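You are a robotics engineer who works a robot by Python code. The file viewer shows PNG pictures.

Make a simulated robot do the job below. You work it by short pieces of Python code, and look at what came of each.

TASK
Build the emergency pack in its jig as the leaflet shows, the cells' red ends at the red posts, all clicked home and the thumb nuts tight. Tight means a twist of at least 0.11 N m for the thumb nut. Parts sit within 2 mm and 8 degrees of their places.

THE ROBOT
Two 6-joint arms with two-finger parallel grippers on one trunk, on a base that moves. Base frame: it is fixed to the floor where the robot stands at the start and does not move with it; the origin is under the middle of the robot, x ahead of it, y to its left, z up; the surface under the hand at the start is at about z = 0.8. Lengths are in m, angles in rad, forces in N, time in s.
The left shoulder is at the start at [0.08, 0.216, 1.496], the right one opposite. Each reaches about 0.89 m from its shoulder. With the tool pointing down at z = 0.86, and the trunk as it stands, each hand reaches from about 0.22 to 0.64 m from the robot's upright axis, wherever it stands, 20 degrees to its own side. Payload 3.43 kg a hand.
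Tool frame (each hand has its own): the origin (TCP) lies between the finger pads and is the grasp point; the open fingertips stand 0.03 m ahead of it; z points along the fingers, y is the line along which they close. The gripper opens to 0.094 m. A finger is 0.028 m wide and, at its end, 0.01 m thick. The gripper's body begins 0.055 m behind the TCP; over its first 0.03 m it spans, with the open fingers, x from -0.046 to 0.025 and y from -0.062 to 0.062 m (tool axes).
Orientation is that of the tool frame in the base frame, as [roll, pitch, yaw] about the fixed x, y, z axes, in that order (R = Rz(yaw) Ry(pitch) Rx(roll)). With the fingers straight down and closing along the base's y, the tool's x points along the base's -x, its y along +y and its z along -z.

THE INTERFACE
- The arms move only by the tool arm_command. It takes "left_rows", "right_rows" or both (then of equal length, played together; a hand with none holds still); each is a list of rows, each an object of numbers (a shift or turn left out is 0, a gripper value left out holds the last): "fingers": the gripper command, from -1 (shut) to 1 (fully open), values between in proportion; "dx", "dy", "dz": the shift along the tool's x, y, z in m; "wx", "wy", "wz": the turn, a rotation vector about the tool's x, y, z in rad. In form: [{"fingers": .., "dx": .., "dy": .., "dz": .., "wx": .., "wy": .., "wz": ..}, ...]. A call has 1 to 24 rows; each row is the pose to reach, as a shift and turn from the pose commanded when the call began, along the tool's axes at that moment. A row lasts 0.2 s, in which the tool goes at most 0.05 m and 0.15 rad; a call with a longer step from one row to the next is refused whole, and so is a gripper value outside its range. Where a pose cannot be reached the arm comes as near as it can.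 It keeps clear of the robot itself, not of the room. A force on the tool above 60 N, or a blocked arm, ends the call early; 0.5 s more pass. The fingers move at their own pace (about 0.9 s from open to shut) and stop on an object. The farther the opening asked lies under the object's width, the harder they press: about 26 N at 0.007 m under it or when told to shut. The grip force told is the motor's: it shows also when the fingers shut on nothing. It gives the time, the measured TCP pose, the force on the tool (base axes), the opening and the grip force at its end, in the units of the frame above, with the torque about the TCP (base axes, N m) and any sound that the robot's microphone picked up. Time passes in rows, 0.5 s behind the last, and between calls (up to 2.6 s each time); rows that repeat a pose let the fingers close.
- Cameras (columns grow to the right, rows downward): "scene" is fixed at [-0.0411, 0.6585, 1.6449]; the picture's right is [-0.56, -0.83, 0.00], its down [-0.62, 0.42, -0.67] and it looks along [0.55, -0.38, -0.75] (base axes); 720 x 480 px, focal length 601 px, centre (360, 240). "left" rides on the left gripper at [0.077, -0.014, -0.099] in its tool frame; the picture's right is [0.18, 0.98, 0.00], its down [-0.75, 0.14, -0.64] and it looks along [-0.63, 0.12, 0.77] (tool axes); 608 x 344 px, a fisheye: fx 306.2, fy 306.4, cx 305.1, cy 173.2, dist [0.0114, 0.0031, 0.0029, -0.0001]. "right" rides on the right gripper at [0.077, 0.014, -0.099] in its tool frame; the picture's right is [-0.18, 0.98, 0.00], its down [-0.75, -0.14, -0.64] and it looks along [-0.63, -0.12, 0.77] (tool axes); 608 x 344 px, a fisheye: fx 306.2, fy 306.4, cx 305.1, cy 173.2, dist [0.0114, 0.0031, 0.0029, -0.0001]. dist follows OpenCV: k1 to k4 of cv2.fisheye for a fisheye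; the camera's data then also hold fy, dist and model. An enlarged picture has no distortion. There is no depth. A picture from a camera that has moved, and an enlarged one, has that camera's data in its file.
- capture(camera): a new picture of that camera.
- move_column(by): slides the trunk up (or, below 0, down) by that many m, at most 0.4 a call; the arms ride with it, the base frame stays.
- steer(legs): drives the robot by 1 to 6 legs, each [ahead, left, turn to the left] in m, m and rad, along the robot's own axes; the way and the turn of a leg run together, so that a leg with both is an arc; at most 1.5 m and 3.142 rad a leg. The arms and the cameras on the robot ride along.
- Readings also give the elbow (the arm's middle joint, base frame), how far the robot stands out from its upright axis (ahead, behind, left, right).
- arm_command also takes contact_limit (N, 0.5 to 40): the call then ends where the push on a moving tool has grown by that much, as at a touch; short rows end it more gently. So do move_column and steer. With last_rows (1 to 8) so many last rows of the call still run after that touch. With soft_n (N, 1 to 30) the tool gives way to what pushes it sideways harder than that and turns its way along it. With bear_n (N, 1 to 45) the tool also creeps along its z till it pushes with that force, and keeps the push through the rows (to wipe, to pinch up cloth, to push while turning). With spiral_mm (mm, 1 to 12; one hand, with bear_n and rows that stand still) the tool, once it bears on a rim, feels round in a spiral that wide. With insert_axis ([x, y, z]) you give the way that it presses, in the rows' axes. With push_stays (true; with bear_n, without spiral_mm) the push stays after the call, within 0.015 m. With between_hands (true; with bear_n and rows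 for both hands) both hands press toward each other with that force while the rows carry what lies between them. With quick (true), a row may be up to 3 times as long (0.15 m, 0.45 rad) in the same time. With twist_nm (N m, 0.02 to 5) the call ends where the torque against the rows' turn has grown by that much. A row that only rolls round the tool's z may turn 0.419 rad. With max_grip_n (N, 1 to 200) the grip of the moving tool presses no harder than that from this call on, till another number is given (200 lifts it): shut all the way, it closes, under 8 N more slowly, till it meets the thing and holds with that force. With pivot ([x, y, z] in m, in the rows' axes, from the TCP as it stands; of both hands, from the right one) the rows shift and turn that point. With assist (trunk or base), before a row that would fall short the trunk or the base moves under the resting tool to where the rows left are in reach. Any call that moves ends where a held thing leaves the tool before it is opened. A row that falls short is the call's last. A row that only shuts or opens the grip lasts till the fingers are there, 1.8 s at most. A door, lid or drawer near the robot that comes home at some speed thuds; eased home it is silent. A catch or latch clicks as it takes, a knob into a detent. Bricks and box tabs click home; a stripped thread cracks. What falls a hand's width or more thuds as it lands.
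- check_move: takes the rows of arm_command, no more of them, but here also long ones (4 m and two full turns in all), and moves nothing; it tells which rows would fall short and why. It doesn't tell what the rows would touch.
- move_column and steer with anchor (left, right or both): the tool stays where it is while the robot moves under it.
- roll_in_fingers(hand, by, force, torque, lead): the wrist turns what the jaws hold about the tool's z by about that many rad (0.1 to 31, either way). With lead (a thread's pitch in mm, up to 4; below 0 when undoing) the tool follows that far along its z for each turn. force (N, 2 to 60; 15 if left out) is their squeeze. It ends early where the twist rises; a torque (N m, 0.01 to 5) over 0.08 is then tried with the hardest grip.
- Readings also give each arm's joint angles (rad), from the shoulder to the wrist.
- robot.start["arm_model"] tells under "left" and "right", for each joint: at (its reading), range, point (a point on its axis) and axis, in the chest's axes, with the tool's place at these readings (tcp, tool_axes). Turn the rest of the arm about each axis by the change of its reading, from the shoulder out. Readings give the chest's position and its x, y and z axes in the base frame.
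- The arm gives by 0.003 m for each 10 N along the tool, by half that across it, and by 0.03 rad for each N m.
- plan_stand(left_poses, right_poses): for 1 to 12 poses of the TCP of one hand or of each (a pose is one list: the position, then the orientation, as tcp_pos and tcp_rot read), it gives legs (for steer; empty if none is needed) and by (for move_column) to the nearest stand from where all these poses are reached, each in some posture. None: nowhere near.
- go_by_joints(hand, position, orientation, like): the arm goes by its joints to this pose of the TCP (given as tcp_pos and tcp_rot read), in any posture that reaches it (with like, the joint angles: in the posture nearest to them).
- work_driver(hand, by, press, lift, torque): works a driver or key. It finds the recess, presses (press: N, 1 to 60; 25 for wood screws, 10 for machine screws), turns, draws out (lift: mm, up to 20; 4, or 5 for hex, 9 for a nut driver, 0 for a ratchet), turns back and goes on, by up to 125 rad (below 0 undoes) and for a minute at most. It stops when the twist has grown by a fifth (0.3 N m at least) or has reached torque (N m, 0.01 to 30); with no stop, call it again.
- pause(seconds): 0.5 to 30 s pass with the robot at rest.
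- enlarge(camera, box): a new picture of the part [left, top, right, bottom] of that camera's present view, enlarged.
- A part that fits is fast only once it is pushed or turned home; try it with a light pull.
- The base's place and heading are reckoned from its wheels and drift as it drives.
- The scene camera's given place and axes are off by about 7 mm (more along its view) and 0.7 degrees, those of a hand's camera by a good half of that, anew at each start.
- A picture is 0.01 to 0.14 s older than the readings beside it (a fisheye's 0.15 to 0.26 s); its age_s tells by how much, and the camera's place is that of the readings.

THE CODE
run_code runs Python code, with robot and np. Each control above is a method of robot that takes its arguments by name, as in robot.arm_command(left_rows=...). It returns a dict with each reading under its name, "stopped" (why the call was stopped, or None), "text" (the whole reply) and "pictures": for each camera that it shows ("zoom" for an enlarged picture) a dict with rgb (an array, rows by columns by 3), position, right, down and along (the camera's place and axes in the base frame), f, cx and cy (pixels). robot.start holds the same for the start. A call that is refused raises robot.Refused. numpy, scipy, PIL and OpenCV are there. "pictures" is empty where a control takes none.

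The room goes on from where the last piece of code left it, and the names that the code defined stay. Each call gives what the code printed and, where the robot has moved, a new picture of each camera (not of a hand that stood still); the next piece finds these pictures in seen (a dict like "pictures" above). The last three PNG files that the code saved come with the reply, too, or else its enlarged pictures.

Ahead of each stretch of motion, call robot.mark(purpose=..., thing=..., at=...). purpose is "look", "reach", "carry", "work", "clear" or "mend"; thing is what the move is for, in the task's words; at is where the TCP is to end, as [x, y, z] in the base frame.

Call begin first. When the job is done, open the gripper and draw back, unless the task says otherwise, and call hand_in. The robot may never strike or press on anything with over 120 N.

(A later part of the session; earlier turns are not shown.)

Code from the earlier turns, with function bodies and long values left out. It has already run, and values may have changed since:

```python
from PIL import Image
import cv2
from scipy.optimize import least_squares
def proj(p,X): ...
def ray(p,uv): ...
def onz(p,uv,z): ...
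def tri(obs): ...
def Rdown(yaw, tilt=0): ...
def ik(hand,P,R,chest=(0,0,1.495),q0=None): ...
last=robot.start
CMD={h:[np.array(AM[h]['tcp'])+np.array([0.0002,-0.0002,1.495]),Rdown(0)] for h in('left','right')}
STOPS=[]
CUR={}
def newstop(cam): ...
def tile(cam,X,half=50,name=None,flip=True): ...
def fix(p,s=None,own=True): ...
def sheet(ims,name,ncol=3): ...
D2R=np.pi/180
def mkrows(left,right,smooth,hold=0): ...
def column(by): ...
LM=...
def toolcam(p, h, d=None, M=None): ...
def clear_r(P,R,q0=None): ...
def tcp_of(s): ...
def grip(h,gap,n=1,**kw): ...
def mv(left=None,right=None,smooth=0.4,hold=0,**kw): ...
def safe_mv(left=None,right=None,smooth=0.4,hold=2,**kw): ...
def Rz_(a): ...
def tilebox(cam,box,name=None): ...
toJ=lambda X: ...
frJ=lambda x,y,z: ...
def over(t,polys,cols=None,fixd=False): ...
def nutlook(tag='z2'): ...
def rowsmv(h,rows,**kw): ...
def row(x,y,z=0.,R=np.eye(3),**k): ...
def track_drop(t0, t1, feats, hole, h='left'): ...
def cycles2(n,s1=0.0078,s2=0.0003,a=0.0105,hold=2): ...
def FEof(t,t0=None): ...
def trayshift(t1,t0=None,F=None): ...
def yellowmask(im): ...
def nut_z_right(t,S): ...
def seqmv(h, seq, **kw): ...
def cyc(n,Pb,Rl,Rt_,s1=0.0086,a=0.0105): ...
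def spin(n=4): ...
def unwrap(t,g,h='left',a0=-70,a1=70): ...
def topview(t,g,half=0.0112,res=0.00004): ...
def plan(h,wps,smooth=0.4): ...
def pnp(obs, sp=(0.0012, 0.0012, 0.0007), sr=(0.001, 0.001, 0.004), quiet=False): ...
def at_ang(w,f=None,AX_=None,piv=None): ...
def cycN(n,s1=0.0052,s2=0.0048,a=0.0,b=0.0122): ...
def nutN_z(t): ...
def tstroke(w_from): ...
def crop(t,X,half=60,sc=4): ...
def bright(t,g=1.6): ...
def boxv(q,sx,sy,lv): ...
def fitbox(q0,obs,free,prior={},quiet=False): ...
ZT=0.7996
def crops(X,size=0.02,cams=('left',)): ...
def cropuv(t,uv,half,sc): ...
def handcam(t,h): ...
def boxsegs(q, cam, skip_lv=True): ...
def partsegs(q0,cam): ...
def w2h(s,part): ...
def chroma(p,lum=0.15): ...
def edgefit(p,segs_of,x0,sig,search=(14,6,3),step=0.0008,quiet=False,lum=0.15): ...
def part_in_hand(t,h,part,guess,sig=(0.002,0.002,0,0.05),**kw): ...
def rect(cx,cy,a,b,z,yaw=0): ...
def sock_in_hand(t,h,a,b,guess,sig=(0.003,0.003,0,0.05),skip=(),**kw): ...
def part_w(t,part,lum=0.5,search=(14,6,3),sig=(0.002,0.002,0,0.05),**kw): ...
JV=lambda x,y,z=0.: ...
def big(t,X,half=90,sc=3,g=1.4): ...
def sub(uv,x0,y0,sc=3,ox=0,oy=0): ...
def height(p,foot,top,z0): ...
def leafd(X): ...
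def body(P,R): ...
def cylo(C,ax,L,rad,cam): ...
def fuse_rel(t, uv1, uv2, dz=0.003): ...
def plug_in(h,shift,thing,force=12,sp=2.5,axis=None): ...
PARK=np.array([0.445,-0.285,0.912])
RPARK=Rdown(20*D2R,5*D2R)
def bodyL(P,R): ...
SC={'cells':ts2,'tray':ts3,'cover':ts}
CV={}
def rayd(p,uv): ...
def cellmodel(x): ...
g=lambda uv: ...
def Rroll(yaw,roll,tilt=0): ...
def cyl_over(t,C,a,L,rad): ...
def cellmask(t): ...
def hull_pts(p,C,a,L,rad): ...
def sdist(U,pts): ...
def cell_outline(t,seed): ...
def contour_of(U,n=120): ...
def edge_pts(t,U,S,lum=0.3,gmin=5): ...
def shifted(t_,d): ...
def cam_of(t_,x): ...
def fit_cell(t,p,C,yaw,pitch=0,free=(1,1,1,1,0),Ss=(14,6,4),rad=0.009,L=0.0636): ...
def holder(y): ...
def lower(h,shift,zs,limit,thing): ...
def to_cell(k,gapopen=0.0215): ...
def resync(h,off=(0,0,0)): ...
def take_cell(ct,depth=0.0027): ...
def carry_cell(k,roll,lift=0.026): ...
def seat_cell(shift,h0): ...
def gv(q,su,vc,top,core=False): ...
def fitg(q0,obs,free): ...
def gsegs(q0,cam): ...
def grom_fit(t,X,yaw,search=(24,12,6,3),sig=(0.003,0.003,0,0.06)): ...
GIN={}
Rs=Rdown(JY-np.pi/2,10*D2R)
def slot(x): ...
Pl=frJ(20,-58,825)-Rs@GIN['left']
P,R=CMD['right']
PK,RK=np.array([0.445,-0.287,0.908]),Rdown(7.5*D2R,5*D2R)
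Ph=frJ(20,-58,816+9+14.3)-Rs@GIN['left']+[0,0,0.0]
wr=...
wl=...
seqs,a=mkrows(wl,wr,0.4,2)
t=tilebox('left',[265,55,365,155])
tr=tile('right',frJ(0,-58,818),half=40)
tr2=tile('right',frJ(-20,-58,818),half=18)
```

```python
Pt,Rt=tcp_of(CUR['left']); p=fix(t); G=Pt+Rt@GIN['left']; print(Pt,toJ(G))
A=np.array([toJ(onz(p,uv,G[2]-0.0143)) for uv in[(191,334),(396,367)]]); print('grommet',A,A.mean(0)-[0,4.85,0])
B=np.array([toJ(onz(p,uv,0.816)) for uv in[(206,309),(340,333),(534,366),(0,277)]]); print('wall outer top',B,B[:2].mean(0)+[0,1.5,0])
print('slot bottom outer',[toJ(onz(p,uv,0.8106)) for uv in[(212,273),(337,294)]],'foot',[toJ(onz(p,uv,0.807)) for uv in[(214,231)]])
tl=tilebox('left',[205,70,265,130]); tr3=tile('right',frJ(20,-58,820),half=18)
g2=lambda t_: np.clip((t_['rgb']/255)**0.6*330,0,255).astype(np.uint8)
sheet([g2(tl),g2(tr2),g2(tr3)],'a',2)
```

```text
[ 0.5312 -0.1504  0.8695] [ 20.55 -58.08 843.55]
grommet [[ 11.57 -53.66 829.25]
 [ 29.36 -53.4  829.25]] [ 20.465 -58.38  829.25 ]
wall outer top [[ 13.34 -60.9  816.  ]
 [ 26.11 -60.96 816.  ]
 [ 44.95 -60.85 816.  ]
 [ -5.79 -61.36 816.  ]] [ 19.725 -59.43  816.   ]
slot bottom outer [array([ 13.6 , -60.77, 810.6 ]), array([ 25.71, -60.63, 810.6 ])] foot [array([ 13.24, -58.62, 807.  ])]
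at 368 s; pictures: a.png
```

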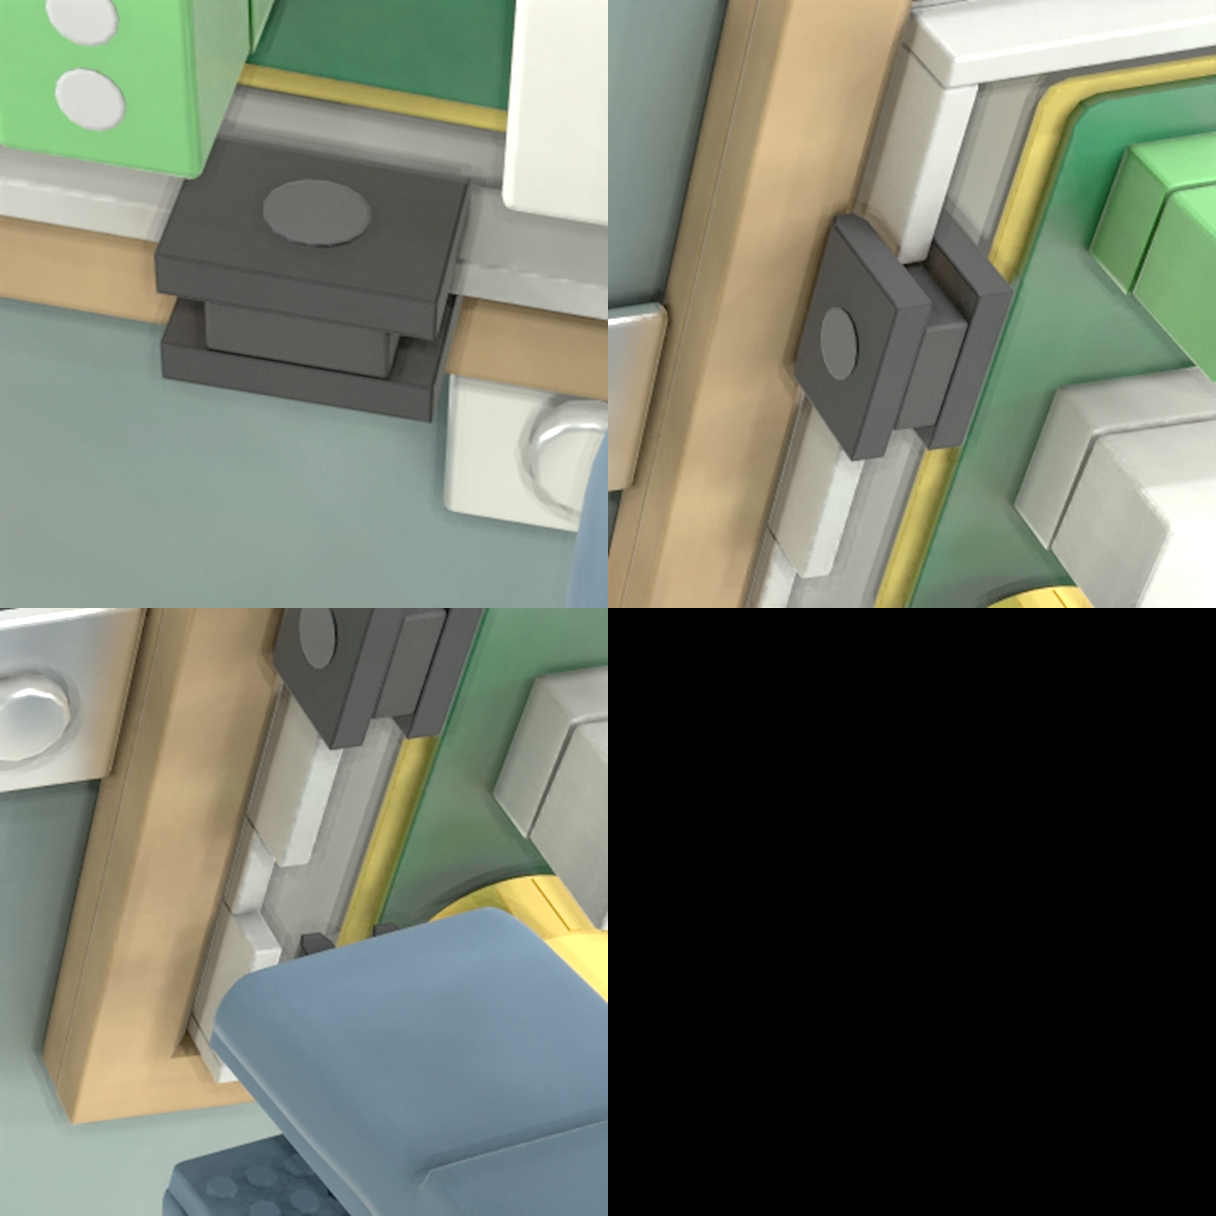

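```python
pr_=fix(tr2); print('core over wall',height(pr_,(309,264),(339,324),0.816)[1:]); 
pr3=fix(tr3); print('slot depth',height(pr3,(230,302),(257,343),0.8106)[1:], 'flange',height(pr_,(229,217),(288,311),0.8106)[1:])
r=lower('left',JV(-0.8,-0.9),[3,7,10.5,13,15,17,19,20.5,22,23.5],7,'grommet')
t=tilebox('left',[265,55,365,155]); newstop('right'); tr=tile('right',frJ(0,-58,818),half=30)
sheet([g2(t),g2(tr)],'a',2)
```

```text
core over wall (np.float64(0.8243499999999999), np.float64(13.49141049029382))
slot depth (np.float64(0.8175), np.float64(2.7021948324925926)) flange (np.float64(0.8251), np.float64(10.039193479232553))
t 370.4 stopped: stopped in row 10 (left hand): the force on the tool changed by as much as was asked; the commanded pose now lies on the row's line, as far along as the tool got
  left [ 0.5308 -0.1515  0.8517] ypr [-82.2  -10.31  -0.26] d_cmd mm [0. 0. 0.] F [-2.0, 2.0, 0.7] T [0.06, 0.04, -0.03] gap 0.0171 grip 21.5
  right [ 0.4449 -0.2889  0.9067] ypr [ 7.77 -5.1  -0.03] d_cmd mm [-0.1 -1.9 -1.3] F [0.0, -0.7, -0.6] T [0.01, 0.04, -0.01] gap 0.0305 grip 0.2
at 370 s; pictures: scene, left, a.png
```

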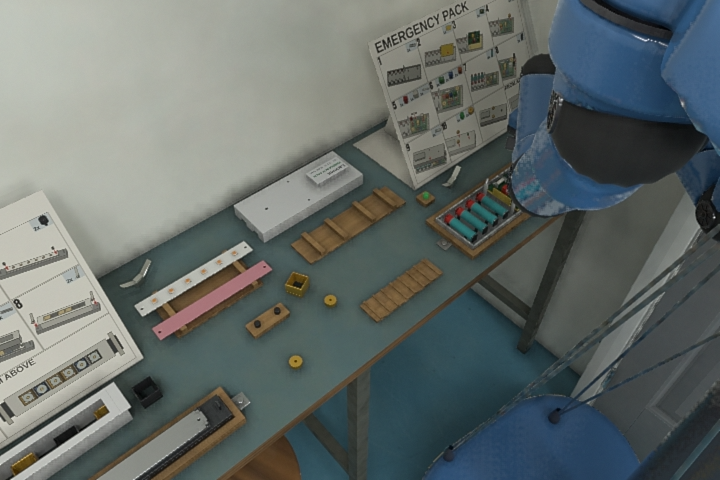

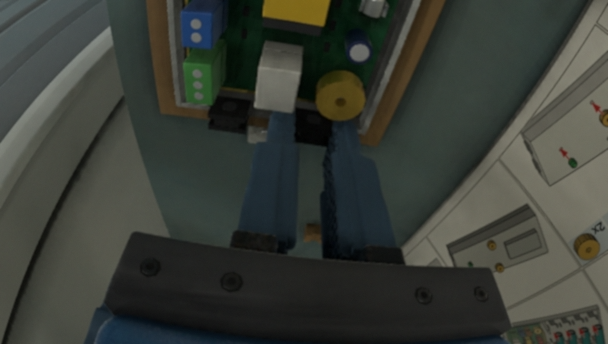

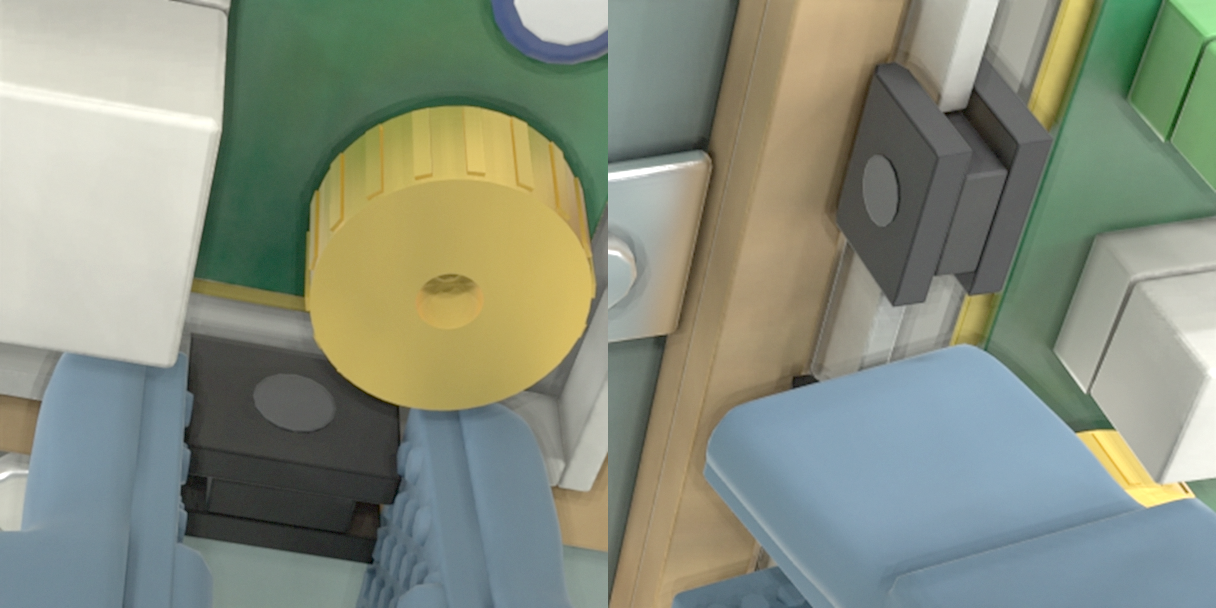

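```python
now=newstop('scene'); SC['cov2']=tilebox('scene',[228,142,378,248])
sheet([bright(CV[k],1.15) for k in('g1','g2','g3','g4')],'a',2); Image.fromarray(cv2.resize(SC['cov2']['rgb'],None,fx=1.6,fy=1.6,interpolation=cv2.INTER_CUBIC)).save('b.png')
print([(k,CV[k]['stop']) for k in CV],{k:LM[k][0] for k in('covP','covN','covF')})
```

```text
[('g1', 93), ('g2', 93), ('g0', 93), ('g3', 95), ('g4', 95), ('w1', 124)] {'covP': array([0.7198, 0.3534, 0.8242]), 'covN': array([0.6959, 0.2736, 0.8242]), 'covF': array([0.7638, 0.2822, 0.8238])}
at 370 s; pictures: a.png, b.png
```

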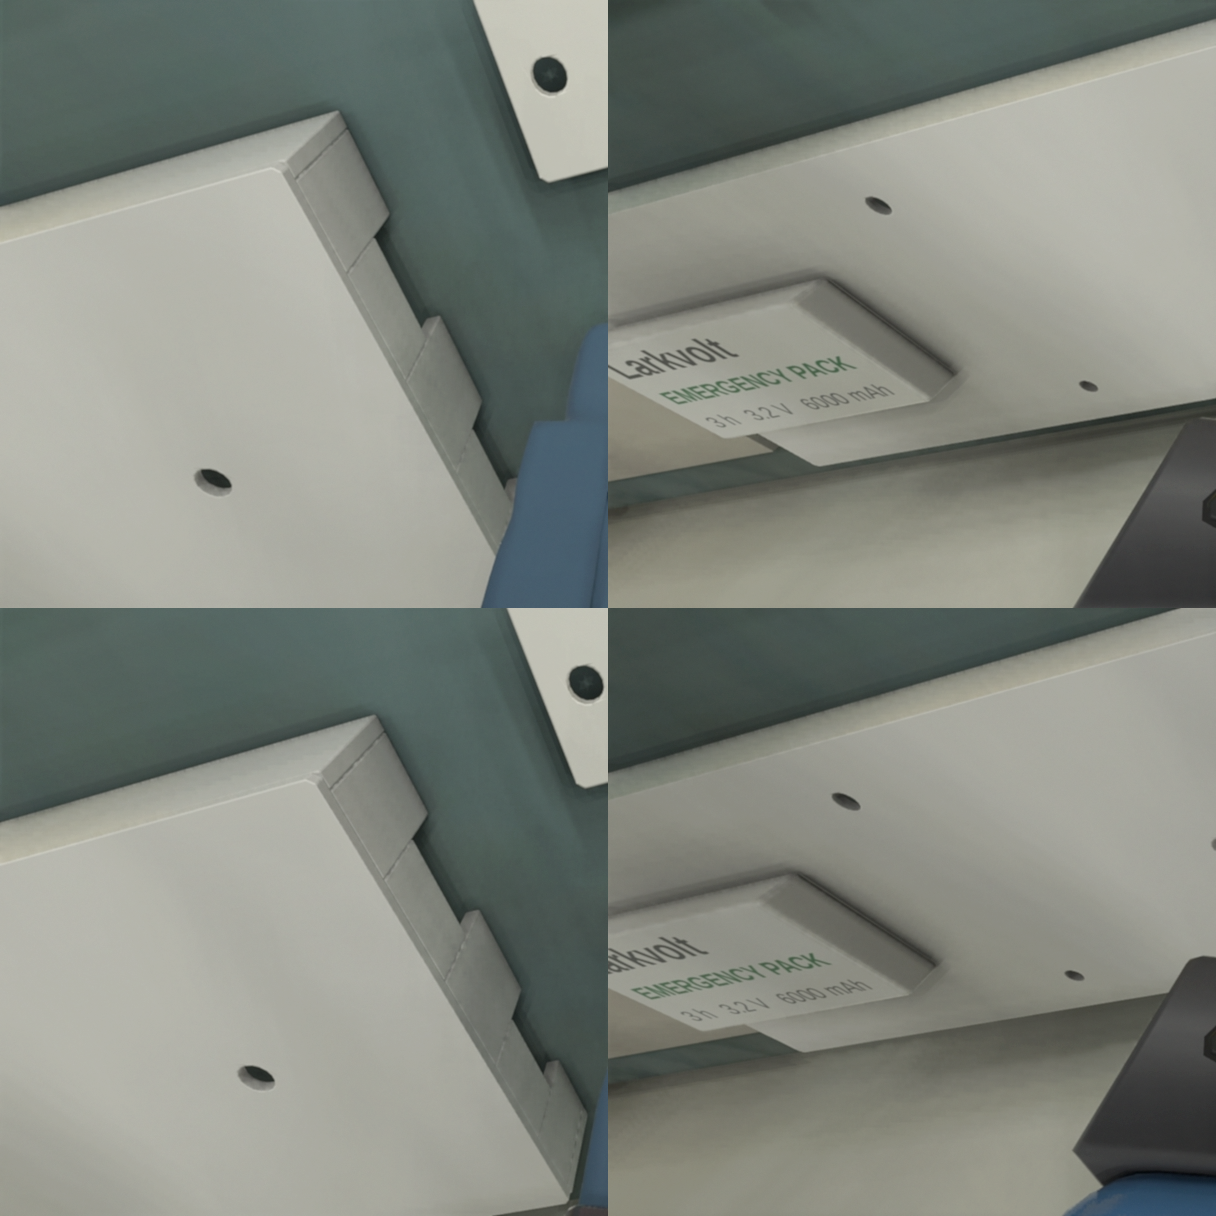

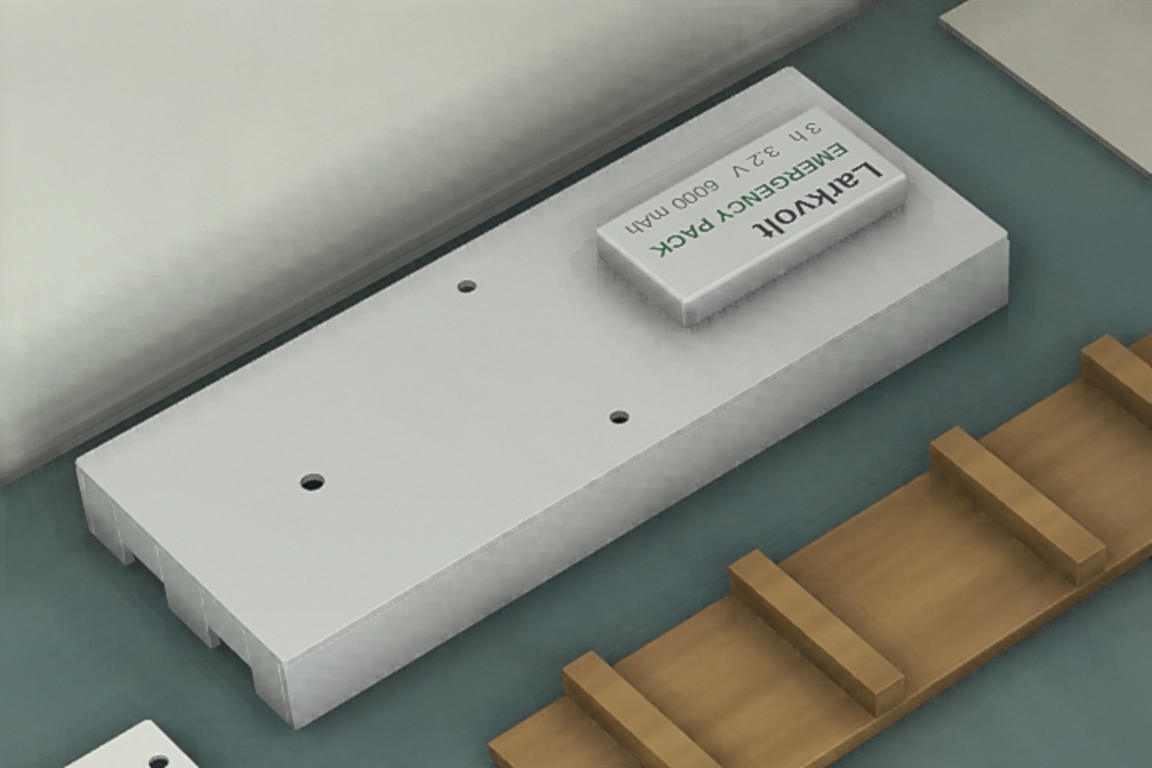

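```python
p1,p2,p3,p4,pw=[fix(CV[k]) for k in('g1','g2','g3','g4','w1')]; psc=fix(SC['cov2']); sg=lambda u,v:((u+0.5)/1.6-0.5,(v+0.5)/1.6-0.5)
# cover frame as it lies: origin between the stud holes, X toward the far side, Y toward the notched end
def cv_pt(q,n):
    W,Yn,Yb,H=q['W']/2,q['Yn'],q['Yb'],q['H']
    D=dict(hN=(-q['hs'],0,H),hF=(q['hs'],0,H),hP=(q['px'],q['py'],H),nNt=(-W,Yn,H),nFt=(W,Yn,H),nNb=(-W,Yn,0),nFb=(W,Yn,0),bNt=(-W,Yb,H),bFt=(W,Yb,H),bNb=(-W,Yb,0),
      l1N=(-q['lw'],q['l1'],H+q['lh']),l1F=(q['lw'],q['l1'],H+q['lh']),l2N=(-q['lw'],q['l2'],H+q['lh']),l2F=(q['lw'],q['l2'],H+q['lh']),l1Nb=(-q['lw'],q['l1'],H),l1Fb=(q['lw'],q['l1'],H),l2Nb=(-q['lw'],q['l2'],H),
      s1b=(-q['s1'],Yn,0),s1t=(-q['s1'],Yn,q['sh']),s2b=(-q['s2'],Yn,0),s3b=(q['s2'],Yn,0),s3t=(q['s2'],Yn,q['sh']))
    return np.array([q['x'],q['y'],ZT])+Rz_(q['yaw'])@np.array(D[n])
ob=[(p1,'hP',(213,482)),(p1,'nNt',(282,166)),(p1,'nNb',(338,111)),(p1,'s1b',(390,216)),(p1,'s1t',(375,238)),(p1,'s2b',(440,316)),(p1,'s3b',(482,399)),(p1,'s3t',(473,428)),
    (p2,'hN',(270,205)),(p2,'hF',(480,386)),(p2,'bFt',(209,466)),(p2,'l1N',(186,300)),(p2,'l1F',(321,401)),(p2,'l2F',(114,437)),(p2,'l1Nb',(214,277)),(p2,'l1Fb',(350,373)),
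    (p3,'hP',(256,469)),(p3,'nNt',(314,171)),(p3,'nNb',(376,107)),(p3,'nFt',(567,594)),(p3,'nFb',(587,506)),(p3,'s1b',(428,205)),(p3,'s1t',(413,232)),
    (p4,'hN',(238,193)),(p4,'hF',(466,367)),(p4,'bFt',(196,443)),(p4,'l1N',(154,293)),(p4,'l1F',(299,385)),(p4,'l2F',(91,423)),
    (pw,'bNb',(65,411)),(pw,'bNt',(110,467)),(pw,'bFt',(377,517)),(pw,'l2N',(262,476)),(pw,'l2Nb',(240,451)),(pw,'l2F',(374,499))]
obs_=[(n,sg(*uv)) for n,uv in[('hN',(619,417)),('hF',(467,287)),('hP',(312,482)),('nNt',(285,662)),('nFt',(76,461)),('nNb',(297,729)),('bNt',(1008,235)),('bFt',(790,67)),('bNb',(1008,303)),('l1N',(686,300)),('l1F',(597,232)),('l2N',(906,173)),('l2F',(819,107))]]
q0=dict(x=0.73,y=0.278,yaw=0.13,W=0.095,Yn=0.12,Yb=-0.127,H=0.0245,hs=0.034,px=0,py=0.076,lw=0.02,l1=-0.03,l2=-0.11,lh=0.01,s1=0.0265,s2=0.0135,sh=0.008); ks=list(q0)
def res(x):
    q=dict(zip(ks,x)); d=x[len(ks):]; o=[]
    for p,n,uv in ob:
        X=cv_pt(q,n)+(d[3:6] if p is pw else d[6:9] if (p is p3 or p is p4) else 0); o+=list((proj(p,X)-uv)/p['f']*800)
    for n,uv in obs_: o+=list((proj(psc,cv_pt(q,n)+d[:3])-uv))
    return np.r_[o,d[:3]/0.005,d[3:]/0.001]
s_=least_squares(res,np.r_[list(q0.values()),np.zeros(9)],x_scale=1e-3,loss='soft_l1'); COV=dict(zip(ks,s_.x)); print({k:round(float(v*(1/D2R if k=='yaw' else 1000)),1) for k,v in COV.items()},np.round(s_.x[len(ks):]*1000,1),np.sqrt(np.mean(s_.fun**2)))
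print('wall foot',[onz(psc,sg(*uv),ZT)-s_.x[len(ks):][:3] for uv in[(0,487),(300,310),(850,12)]])
```

```text
{'x': 729.0, 'y': 278.6, 'yaw': 7.3, 'W': 95.0, 'Yn': 118.0, 'Yb': -125.6, 'H': 26.0, 'hs': 33.8, 'px': -0.1, 'py': 75.4, 'lw': 18.8, 'l1': -33.7, 'l2': -112.9, 'lh': 10.2, 's1': 29.8, 's2': 9.7, 'sh': 9.6} [ 3.2 -2.6 10.   0.4 -0.5 -0.8 -0.8  0.1 -0. ] 1.6626272494608834
wall foot [array([0.8005, 0.4114, 0.7896]), array([0.8169, 0.31  , 0.7896]), array([0.84  , 0.1086, 0.7896])]
at 370 s; pictures: none, as the robot has not moved
```

```python
CYAW=COV['yaw']; Rk=Rdown(CYAW-np.pi/2)
Pk=np.array([COV['x'],COV['y'],0])+Rz_(CYAW)@np.array([0,-0.050,0]); Pk[2]=ZT+0.0255+0.002+0.030; print(Pk)
P,R=CMD['left']; Ph=Pk+[0,0,0.016]
wl=[dict(P=P+[0,0,0.032],R=R,v=0.1),dict(P=np.array([0.54,-0.07,0.898]),R=Rdown(-82.5*D2R,7*D2R),v=0.2,gap=0.054),dict(P=np.array([0.585,0.10,0.893]),R=Rk,v=0.22),dict(P=Ph+[-0.02,-0.012,0.008],R=Rk,v=0.2),dict(P=Ph,R=Rk,v=0.09)]
seqs,a=mkrows(wl,None,0.4,2); print(len(seqs['left']),robot.check_move(**a)['text'])
for p_,R_,f in seqs['left']: print(toJ(p_).round(0),round(min([leafd(b) for b in bodyL(p_,R_)+[p_+R_@[0,0.04,0.03]] if toJ(b)[1]<150]+[9]),3))
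ch=np.array(last['chest position'])
for X,RR in((Pk,Rk),(Pk+[0,0,0.03],Rk),([0.62,0.225,0.905],Rdown(-55*D2R)),([0.545,0.17,0.912],Rdown(7.5*D2R)),([0.50,0.07,0.916],Rdown(75*D2R)),([0.489,0.012,0.916],Rdown(97.5*D2R))):
    q,e,el=ik('left',np.array(X),RR,ch,np.array(last['left_joint angles'])); print(np.round(q,2),round(e,4))
```

```text
[0.7353 0.229  0.8571]
18 every row is in reach
[ 20. -59. 857.] 0.088
[ 20. -58. 870.] 0.095
[ 24. -42. 884.] 0.099
[ 32. -10. 892.] 0.096
[ 44.  28. 896.] 0.088
[ 59.  66. 897.] 0.075
[ 75. 106. 895.] 0.061
[ 91. 145. 894.] 0.047
[111. 179. 893.] 0.052
[139. 205. 890.] 9
[170. 227. 888.] 9
[202. 249. 885.] 9
[233. 270. 882.] 9
[257. 284. 878.] 9
[269. 290. 874.] 9
[273. 292. 873.] 9
[273. 292. 873.] 9
[273. 292. 873.] 9
[-0.09  0.77  0.    0.68  0.   -1.45 -1.36] 0.0
[-0.09  0.74  0.    0.83  0.   -1.57 -1.36] 0.0
[-0.12  0.36  0.    1.53  0.   -1.89 -0.84] 0.0
[-0.27  0.2   0.    1.79  0.   -1.99  0.4 ] 0.0
[-0.54  0.19  0.    1.8   0.   -2.    1.85] 0.0
[-0.67  0.26  0.    1.72  0.   -1.98  2.37] 0.0
at 370 s; pictures: scene
```

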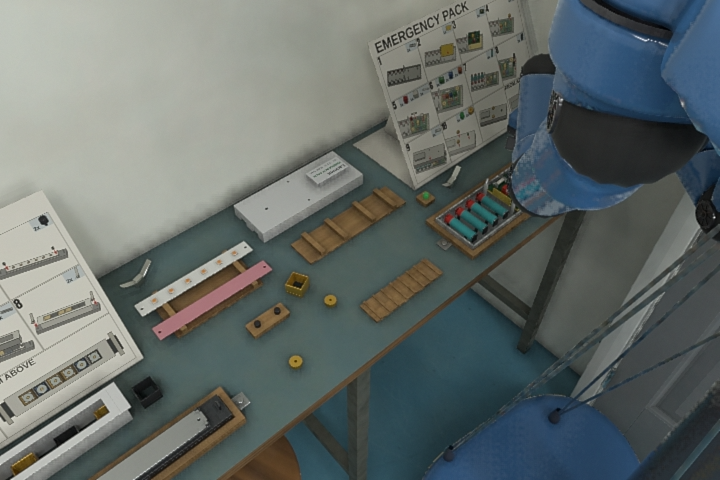

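```python
robot.mark(purpose='clear',thing='grommet',at=[float(P[0]),float(P[1]),0.884])
r=grip('left',0.024,max_grip_n=200)
robot.mark(purpose='reach',thing='cover',at=[float(v) for v in Pk])
r=safe_mv(left=wl)
t=tilebox('left',[170,0,460,240]); 
def cov_polys(q,T=None):
    L=lambda *n:np.array([cv_pt(q,k) for k in n]); th=np.linspace(0,2*np.pi,20); ring=lambda k:cv_pt(q,k)+0.003*np.c_[np.cos(th),np.sin(th),0*th]
    return [L('nNt','nFt','bFt','bNt','nNt'),L('l1N','l1F','l2F','l2N','l1N'),L('l1N','l1Nb','l1Fb','l1F'),ring('hN'),ring('hF'),ring('hP')]
newstop('right'); tr=tile('right',frJ(0,-58,818),half=40); tr_all=tile('right',frJ(0,10,822),half=75)
sheet([bright(t,1.1),over(t,cov_polys(COV)),g2(tr),g2(tr_all)],'a',2)
```

```text
t 371.1 stopped: None
  left [ 0.5322 -0.1522  0.8513] ypr [-82.2  -10.31  -0.26] d_cmd mm [ 1.4 -0.7 -0.4] F [0.0, -0.5, 1.0] T [0.0, 0.02, 0.02] gap 0.0243 grip 0.0
  right [ 0.4453 -0.2892  0.9066] ypr [ 7.77 -5.1  -0.03] d_cmd mm [ 0.3 -2.2 -1.4] F [0.0, -0.5, -0.2] T [-0.03, 0.02, 0.01] gap 0.0305 grip 0.1
t 374.8 stopped: None
  left [0.7348 0.2302 0.871 ] ypr [-82.71  -0.34  -0.03] d_cmd mm [-0.5  1.2 -2.1] F [0.5, 0.2, -0.2] T [-0.02, -0.05, 0.0] gap 0.0542 grip 0.0
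  right [ 0.4453 -0.289   0.9065] ypr [ 7.77 -4.98 -0.03] d_cmd mm [ 0.3 -2.  -1.5] F [0.4, -0.6, 1.1] T [0.01, 0.04, -0.04] gap 0.0305 grip 0.1
at 375 s; pictures: scene, left, a.png
```

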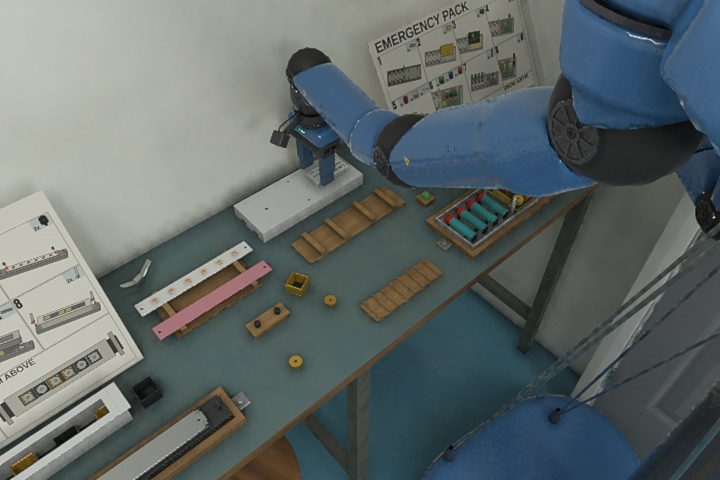

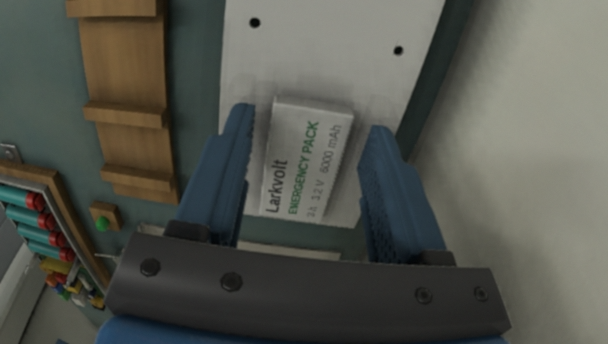

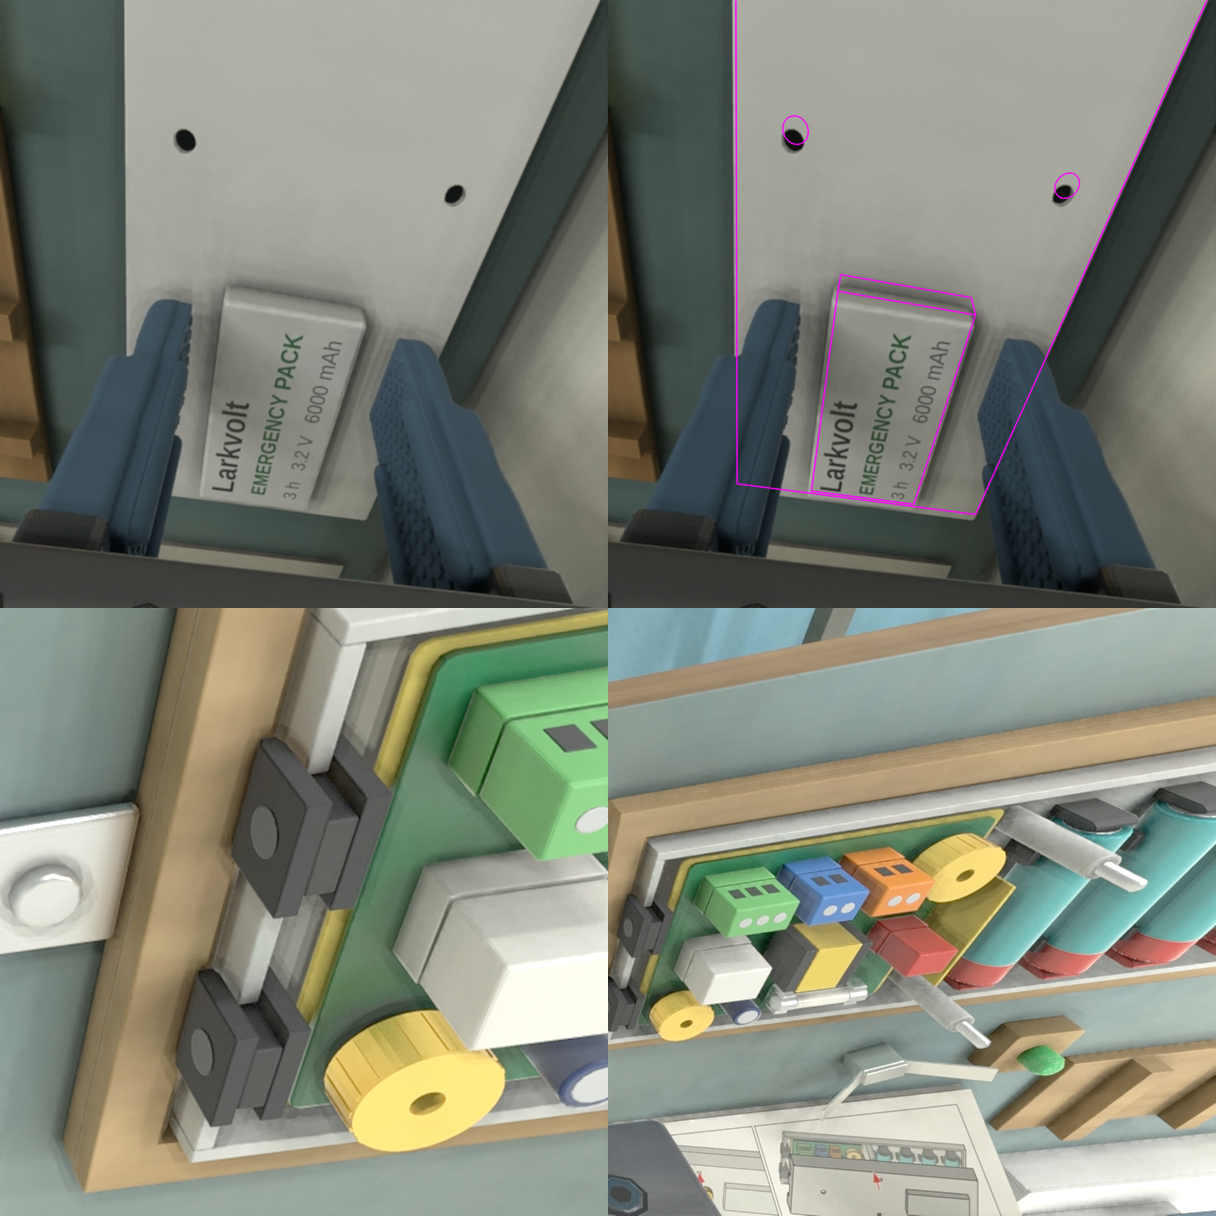

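```python
tcov=t
nN,nF=frJ(-27.8,35.3,828),frJ(28.6,-34.8,828); rows_=[]
for s in STOPS[60:]:
    if s['cam']=='scene': continue
    p=fix(s['raw'],s); uv=proj(p,np.array([nN,nF]))
    if np.all(uv[:,0]>15)&np.all(uv[:,0]<593)&np.all(uv[:,1]>15)&np.all(uv[:,1]<200): rows_.append(s['id']); print(s['id'],s['cam'],s['t'],uv.round(0).tolist(),toJ(p['position']).round(0))
```

```text
63 right 207.5 [[248.0, 110.0], [357.0, 186.0]] [ 19. 110. 980.]
70 right 221.7 [[205.0, 24.0], [356.0, 125.0]] [ 18.  75. 948.]
71 right 222.9 [[200.0, 28.0], [354.0, 130.0]] [ 19.  74. 945.]
72 right 224.1 [[199.0, 29.0], [353.0, 130.0]] [ 20.  74. 945.]
73 right 225.9 [[196.0, 24.0], [354.0, 128.0]] [ 19.  72. 943.]
74 right 228.4 [[195.0, 31.0], [356.0, 135.0]] [ 19.  73. 939.]
79 right 238.4 [[173.0, 114.0], [310.0, 168.0]] [ 48. 130. 926.]
80 right 240.4 [[168.0, 130.0], [311.0, 182.0]] [ 48. 129. 915.]
86 right 250.0 [[284.0, 38.0], [405.0, 140.0]] [-11.  72. 972.]
87 right 253.5 [[284.0, 51.0], [413.0, 160.0]] [-12.  73. 955.]
88 left 258.6 [[299.0, 148.0], [208.0, 15.0]] [-13. -68. 975.]
89 right 258.6 [[533.0, 154.0], [451.0, 195.0]] [-171. -183.  999.]
90 left 261.7 [[301.0, 169.0], [197.0, 21.0]] [-12. -66. 954.]
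91 right 261.7 [[533.0, 154.0], [451.0, 195.0]] [-172. -183.  999.]
94 right 266.9 [[533.0, 154.0], [451.0, 195.0]] [-171. -183.  999.]
98 right 277.0 [[533.0, 154.0], [451.0, 196.0]] [-172. -183.  999.]
100 right 281.3 [[534.0, 154.0], [452.0, 195.0]] [-171. -183.  999.]
102 left 290.3 [[223.0, 68.0], [107.0, 150.0]] [-79.  63. 953.]
103 left 292.2 [[211.0, 85.0], [95.0, 168.0]] [-81.  65. 939.]
104 left 293.4 [[213.0, 89.0], [94.0, 171.0]] [-81.  64. 935.]
112 left 313.5 [[166.0, 58.0], [74.0, 139.0]] [-80.  93. 959.]
113 left 314.7 [[157.0, 71.0], [65.0, 154.0]] [-80.  92. 945.]
114 left 317.1 [[151.0, 76.0], [59.0, 160.0]] [-80.  91. 939.]
117 left 325.9 [[110.0, 55.0], [40.0, 135.0]] [-79. 124. 957.]
118 left 327.4 [[105.0, 60.0], [35.0, 141.0]] [-79. 121. 950.]
119 left 330.8 [[90.0, 71.0], [23.0, 153.0]] [-79. 122. 938.]
129 right 367.9 [[567.0, 114.0], [488.0, 171.0]] [-168. -168.  996.]
131 right 370.4 [[567.0, 114.0], [488.0, 171.0]] [-168. -167.  996.]
134 right 374.8 [[567.0, 114.0], [488.0, 171.0]] [-168. -167.  996.]
at 375 s; pictures: none, as the robot has not moved
```

```python
a63=[t_ for t_ in STOPS[63]['tiles']][1]; a69=STOPS[69]['tiles'][1]
for nm,uvs in(('near',[(178,365),(62,75),(356,267)]),('far',[(437,550),(422,353),(78,417)])):
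    X,e=tri([(fix(t_),uv) for t_,uv in zip((a63,a69,tr_all),uvs)]); print(nm,toJ(X),e)
p=fix(tcov); Pt,Rt=tcp_of(CUR['left']); print(Pt)
hN=tile('left',cv_pt(COV,'hN')-[0,0.002,0],half=14); hF=tile('left',cv_pt(COV,'hF')-[0,0.002,0],half=14); lb=tilebox('left',[255,70,375,150])
sheet([bright(hN,1.1),bright(hF,1.1),bright(lb,1.1)],'a',2)
for z in(0.824,0.8251,0.826):
    a_,b_=onz(p,(185,141),z),onz(p,(455,196),z); print(z,a_,b_,np.linalg.norm(a_-b_),np.degrees(np.arctan2(*(b_-a_)[1::-1])),Rt.T@((a_+b_)/2-Pt)*1000)
```

```text
near [-27.61  35.78 828.22] [array([1.3, 2.4]), array([ 1.7, -2.2]), array([ 2.2, -1.7])]
far [ 27.82 -34.25 828.63] [array([2.5, 2.7]), array([2.6, 0.5]), array([ 1.9, -3.5])]
[0.7355 0.2286 0.871 ]
0.824 [0.6953 0.2715 0.824 ] [0.7636 0.2801 0.824 ] 0.06878345555507932 7.169996439934506 [47.8439  0.0213 46.7262]
0.8251 [0.6954 0.2718 0.8251] [0.7632 0.2803 0.8251] 0.06824488070424657 7.169996439934508 [48.103  -0.1098 45.6248]
0.826 [0.6955 0.272  0.826 ] [0.7628 0.2805 0.826 ] 0.06780422855356515 7.169996439934509 [48.315  -0.2171 44.7236]
at 375 s; pictures: a.png
```

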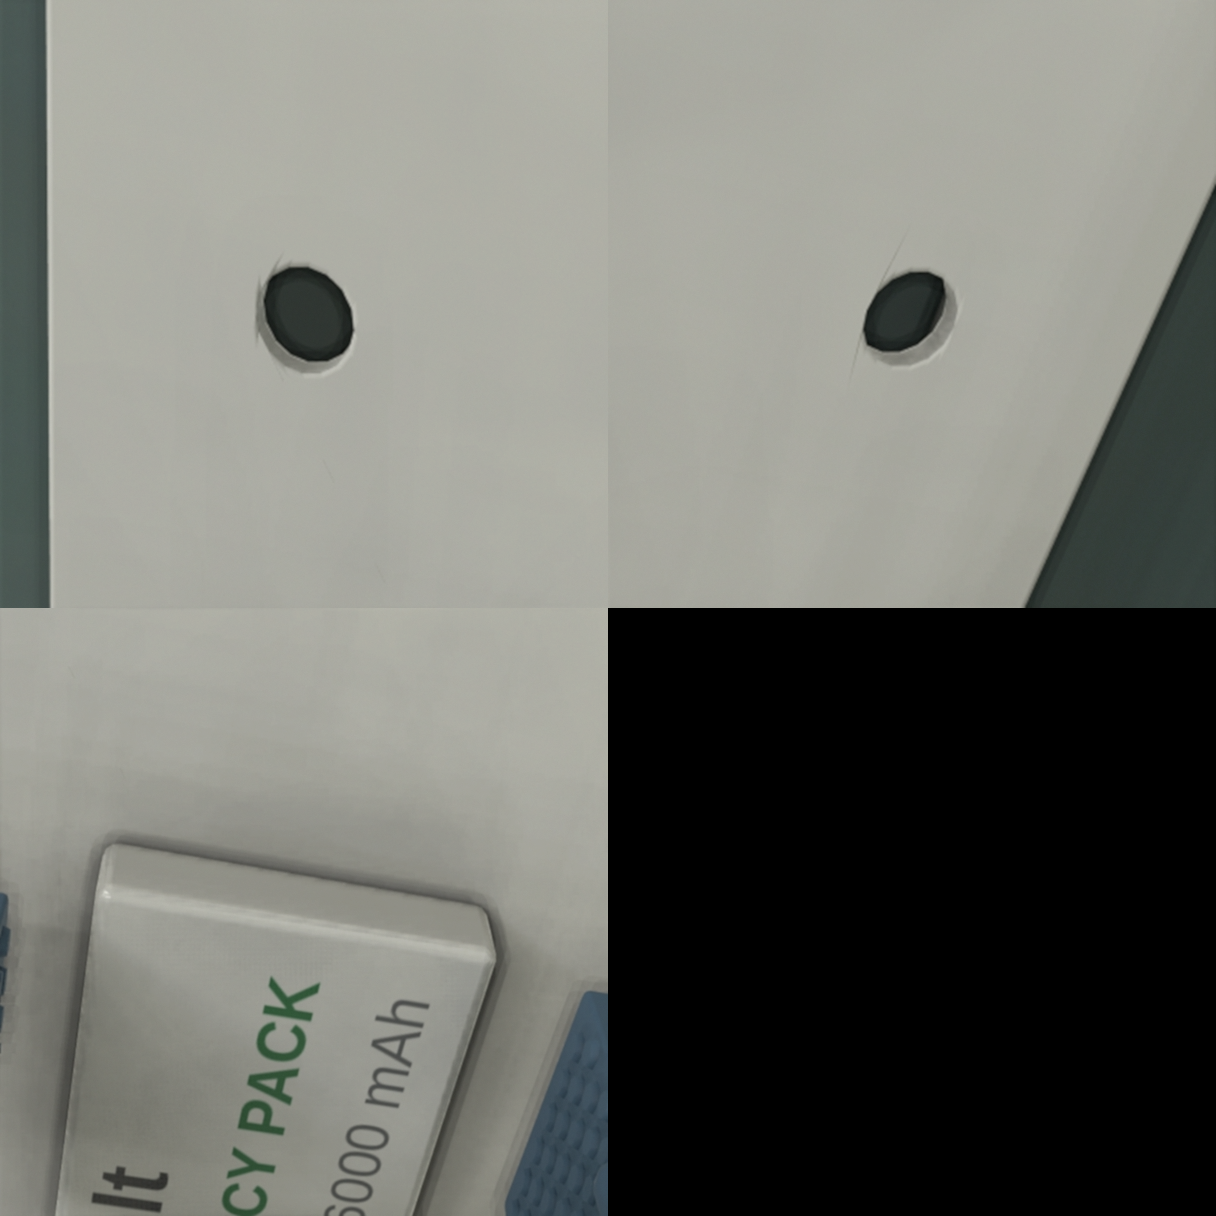

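```python
P,R=CMD['left']
r=mv(left=[dict(P=P+R@np.array([-0.0015,-0.0001,0.0132]),R=R,v=0.05)],hold=1)
r=grip('left',0); newstop('left')
t=tilebox('left',[170,0,460,240]); sheet([bright(t,1.1)],'a',2)
```

```text
t 375.9 stopped: None
  left [0.7346 0.2283 0.8565] ypr [-82.71  -0.34  -0.03] d_cmd mm [-0.8  0.8 -3.4] F [-0.5, -1.4, -0.8] T [-0.04, 0.0, 0.03] gap 0.0542 grip 0.0
  right [ 0.4454 -0.2891  0.9065] ypr [ 7.77 -4.98 -0.03] d_cmd mm [ 0.4 -2.1 -1.5] F [-0.1, -0.6, -0.6] T [0.03, -0.02, 0.0] gap 0.0305 grip 0.1
t 377.2 stopped: None
  left [0.7346 0.2285 0.8566] ypr [-82.71  -0.34   0.03] d_cmd mm [-0.8  1.  -3.3] F [-0.7, -0.8, 1.4] T [-0.01, -0.04, 0.04] gap 0.0395 grip 25.8
  right [ 0.4452 -0.2891  0.9065] ypr [ 7.77 -5.1  -0.03] d_cmd mm [ 0.2 -2.1 -1.5] F [0.0, -0.1, 1.6] T [0.04, -0.02, -0.04] gap 0.0305 grip 0.1
at 377 s; pictures: scene, left, a.png
```

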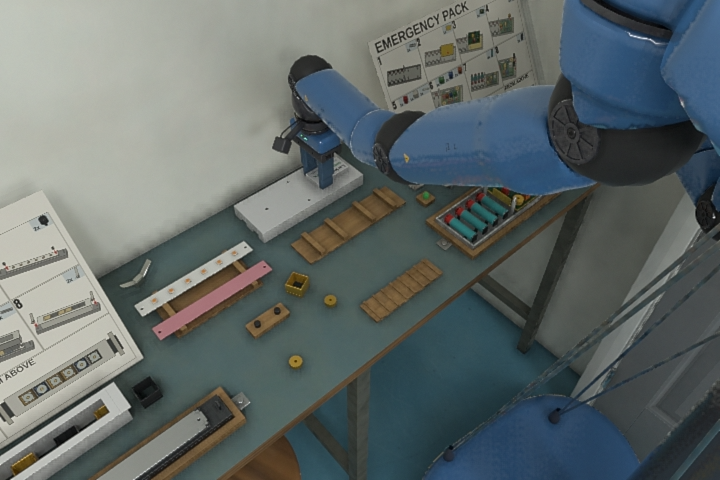

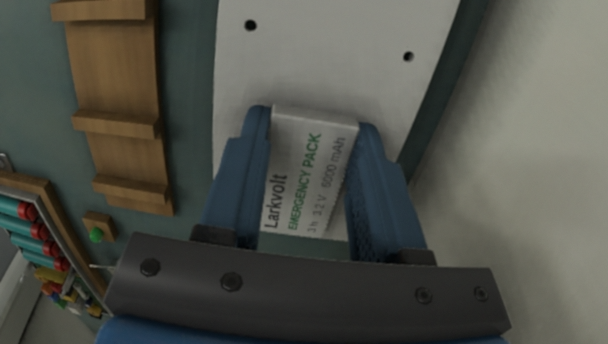

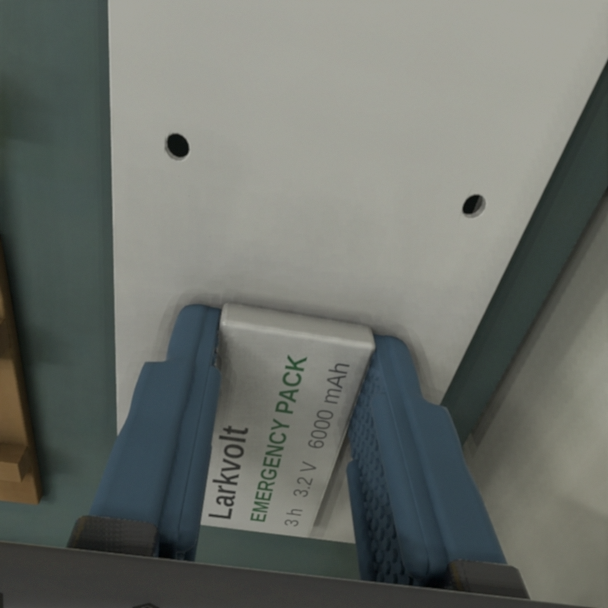

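```python
def hole_c(t,guess):
    # centre of a hole's top rim from its dark and shaded area
    g=cv2.GaussianBlur(t['rgb'].astype(float).mean(2),(0,0),1.0); u,v=map(int,guess); w=g[max(v-75,0):v+75,max(u-75,0):u+75]; bg=np.percentile(w,80)
    m=(w<bg-12).astype(np.uint8); n,lab,st,c=cv2.connectedComponentsWithStats(m); k=1+np.argmax(st[1:,4]); pts=np.argwhere(lab==k)[:,::-1]
    H=cv2.convexHull(pts.astype(np.int32)); M=cv2.moments(H); return np.array([M['m10']/M['m00']+max(u-75,0),M['m01']/M['m00']+max(v-75,0)])
BOXN,BOXF=[234,9,266,41],[392,41,424,73]
def cover_inhand():
    a,b=tilebox('left',BOXN),tilebox('left',BOXF); ua,ub=hole_c(a,(304,304)),hole_c(b,(304,304)); qa,qb=toolcam(a,'left'),toolcam(b,'left')
    o=qa['position']; da,db=ray(qa,ua),ray(qb,ub); A=o+da*(0.031-o[2])/da[2]; B=o+db*(0.031-o[2])/db[2]
    k=0.068/np.linalg.norm(A-B); A=o+(A-o)*k; B=o+(B-o)*k; print(ua.round(1),ub.round(1),'holes in tool',A*1000,B*1000,'yaw',np.degrees(np.arctan2((B-A)[0],(B-A)[1])))
    return A,B,a,b
A0,B0,a0,b0=cover_inhand(); REF0=CUR['left']['raw']['rgb'].copy()
robot.mark(purpose='carry',thing='cover',at=[0.489,0.012,0.873])
r=column(0.03); newstop('left')
A1,B1,a1,b1=cover_inhand(); sheet([a0['rgb'],b0['rgb'],a1['rgb'],b1['rgb']],'a',2)
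```

```text
[311.5 314.9] [302.5 308.5] holes in tool [ 50.1542 -34.2147  31.3369] [50.1568 33.7853 31.3369] yaw 0.00217745888130493
t 378.3 stopped: None
  left [0.7351 0.2281 0.8857] ypr [-82.71  -0.34  -0.03] d_cmd mm [-0.3  0.6 -4.2] F [-0.3, -0.1, -0.8] T [0.0, 0.04, -0.01] gap 0.0395 grip 25.5
  right [ 0.4463 -0.2899  0.935 ] ypr [ 7.77 -4.98 -0.03] d_cmd mm [ 1.3 -2.9 -3. ] F [-1.0, -0.1, -0.6] T [-0.01, -0.02, -0.01] gap 0.0305 grip 0.0
[311.3 314.3] [302.1 308.1] holes in tool [ 50.1699 -34.2291  31.3707] [50.1598 33.7709 31.3707] yaw -0.008482666994709271
at 378 s; pictures: scene, right, left, a.png
```

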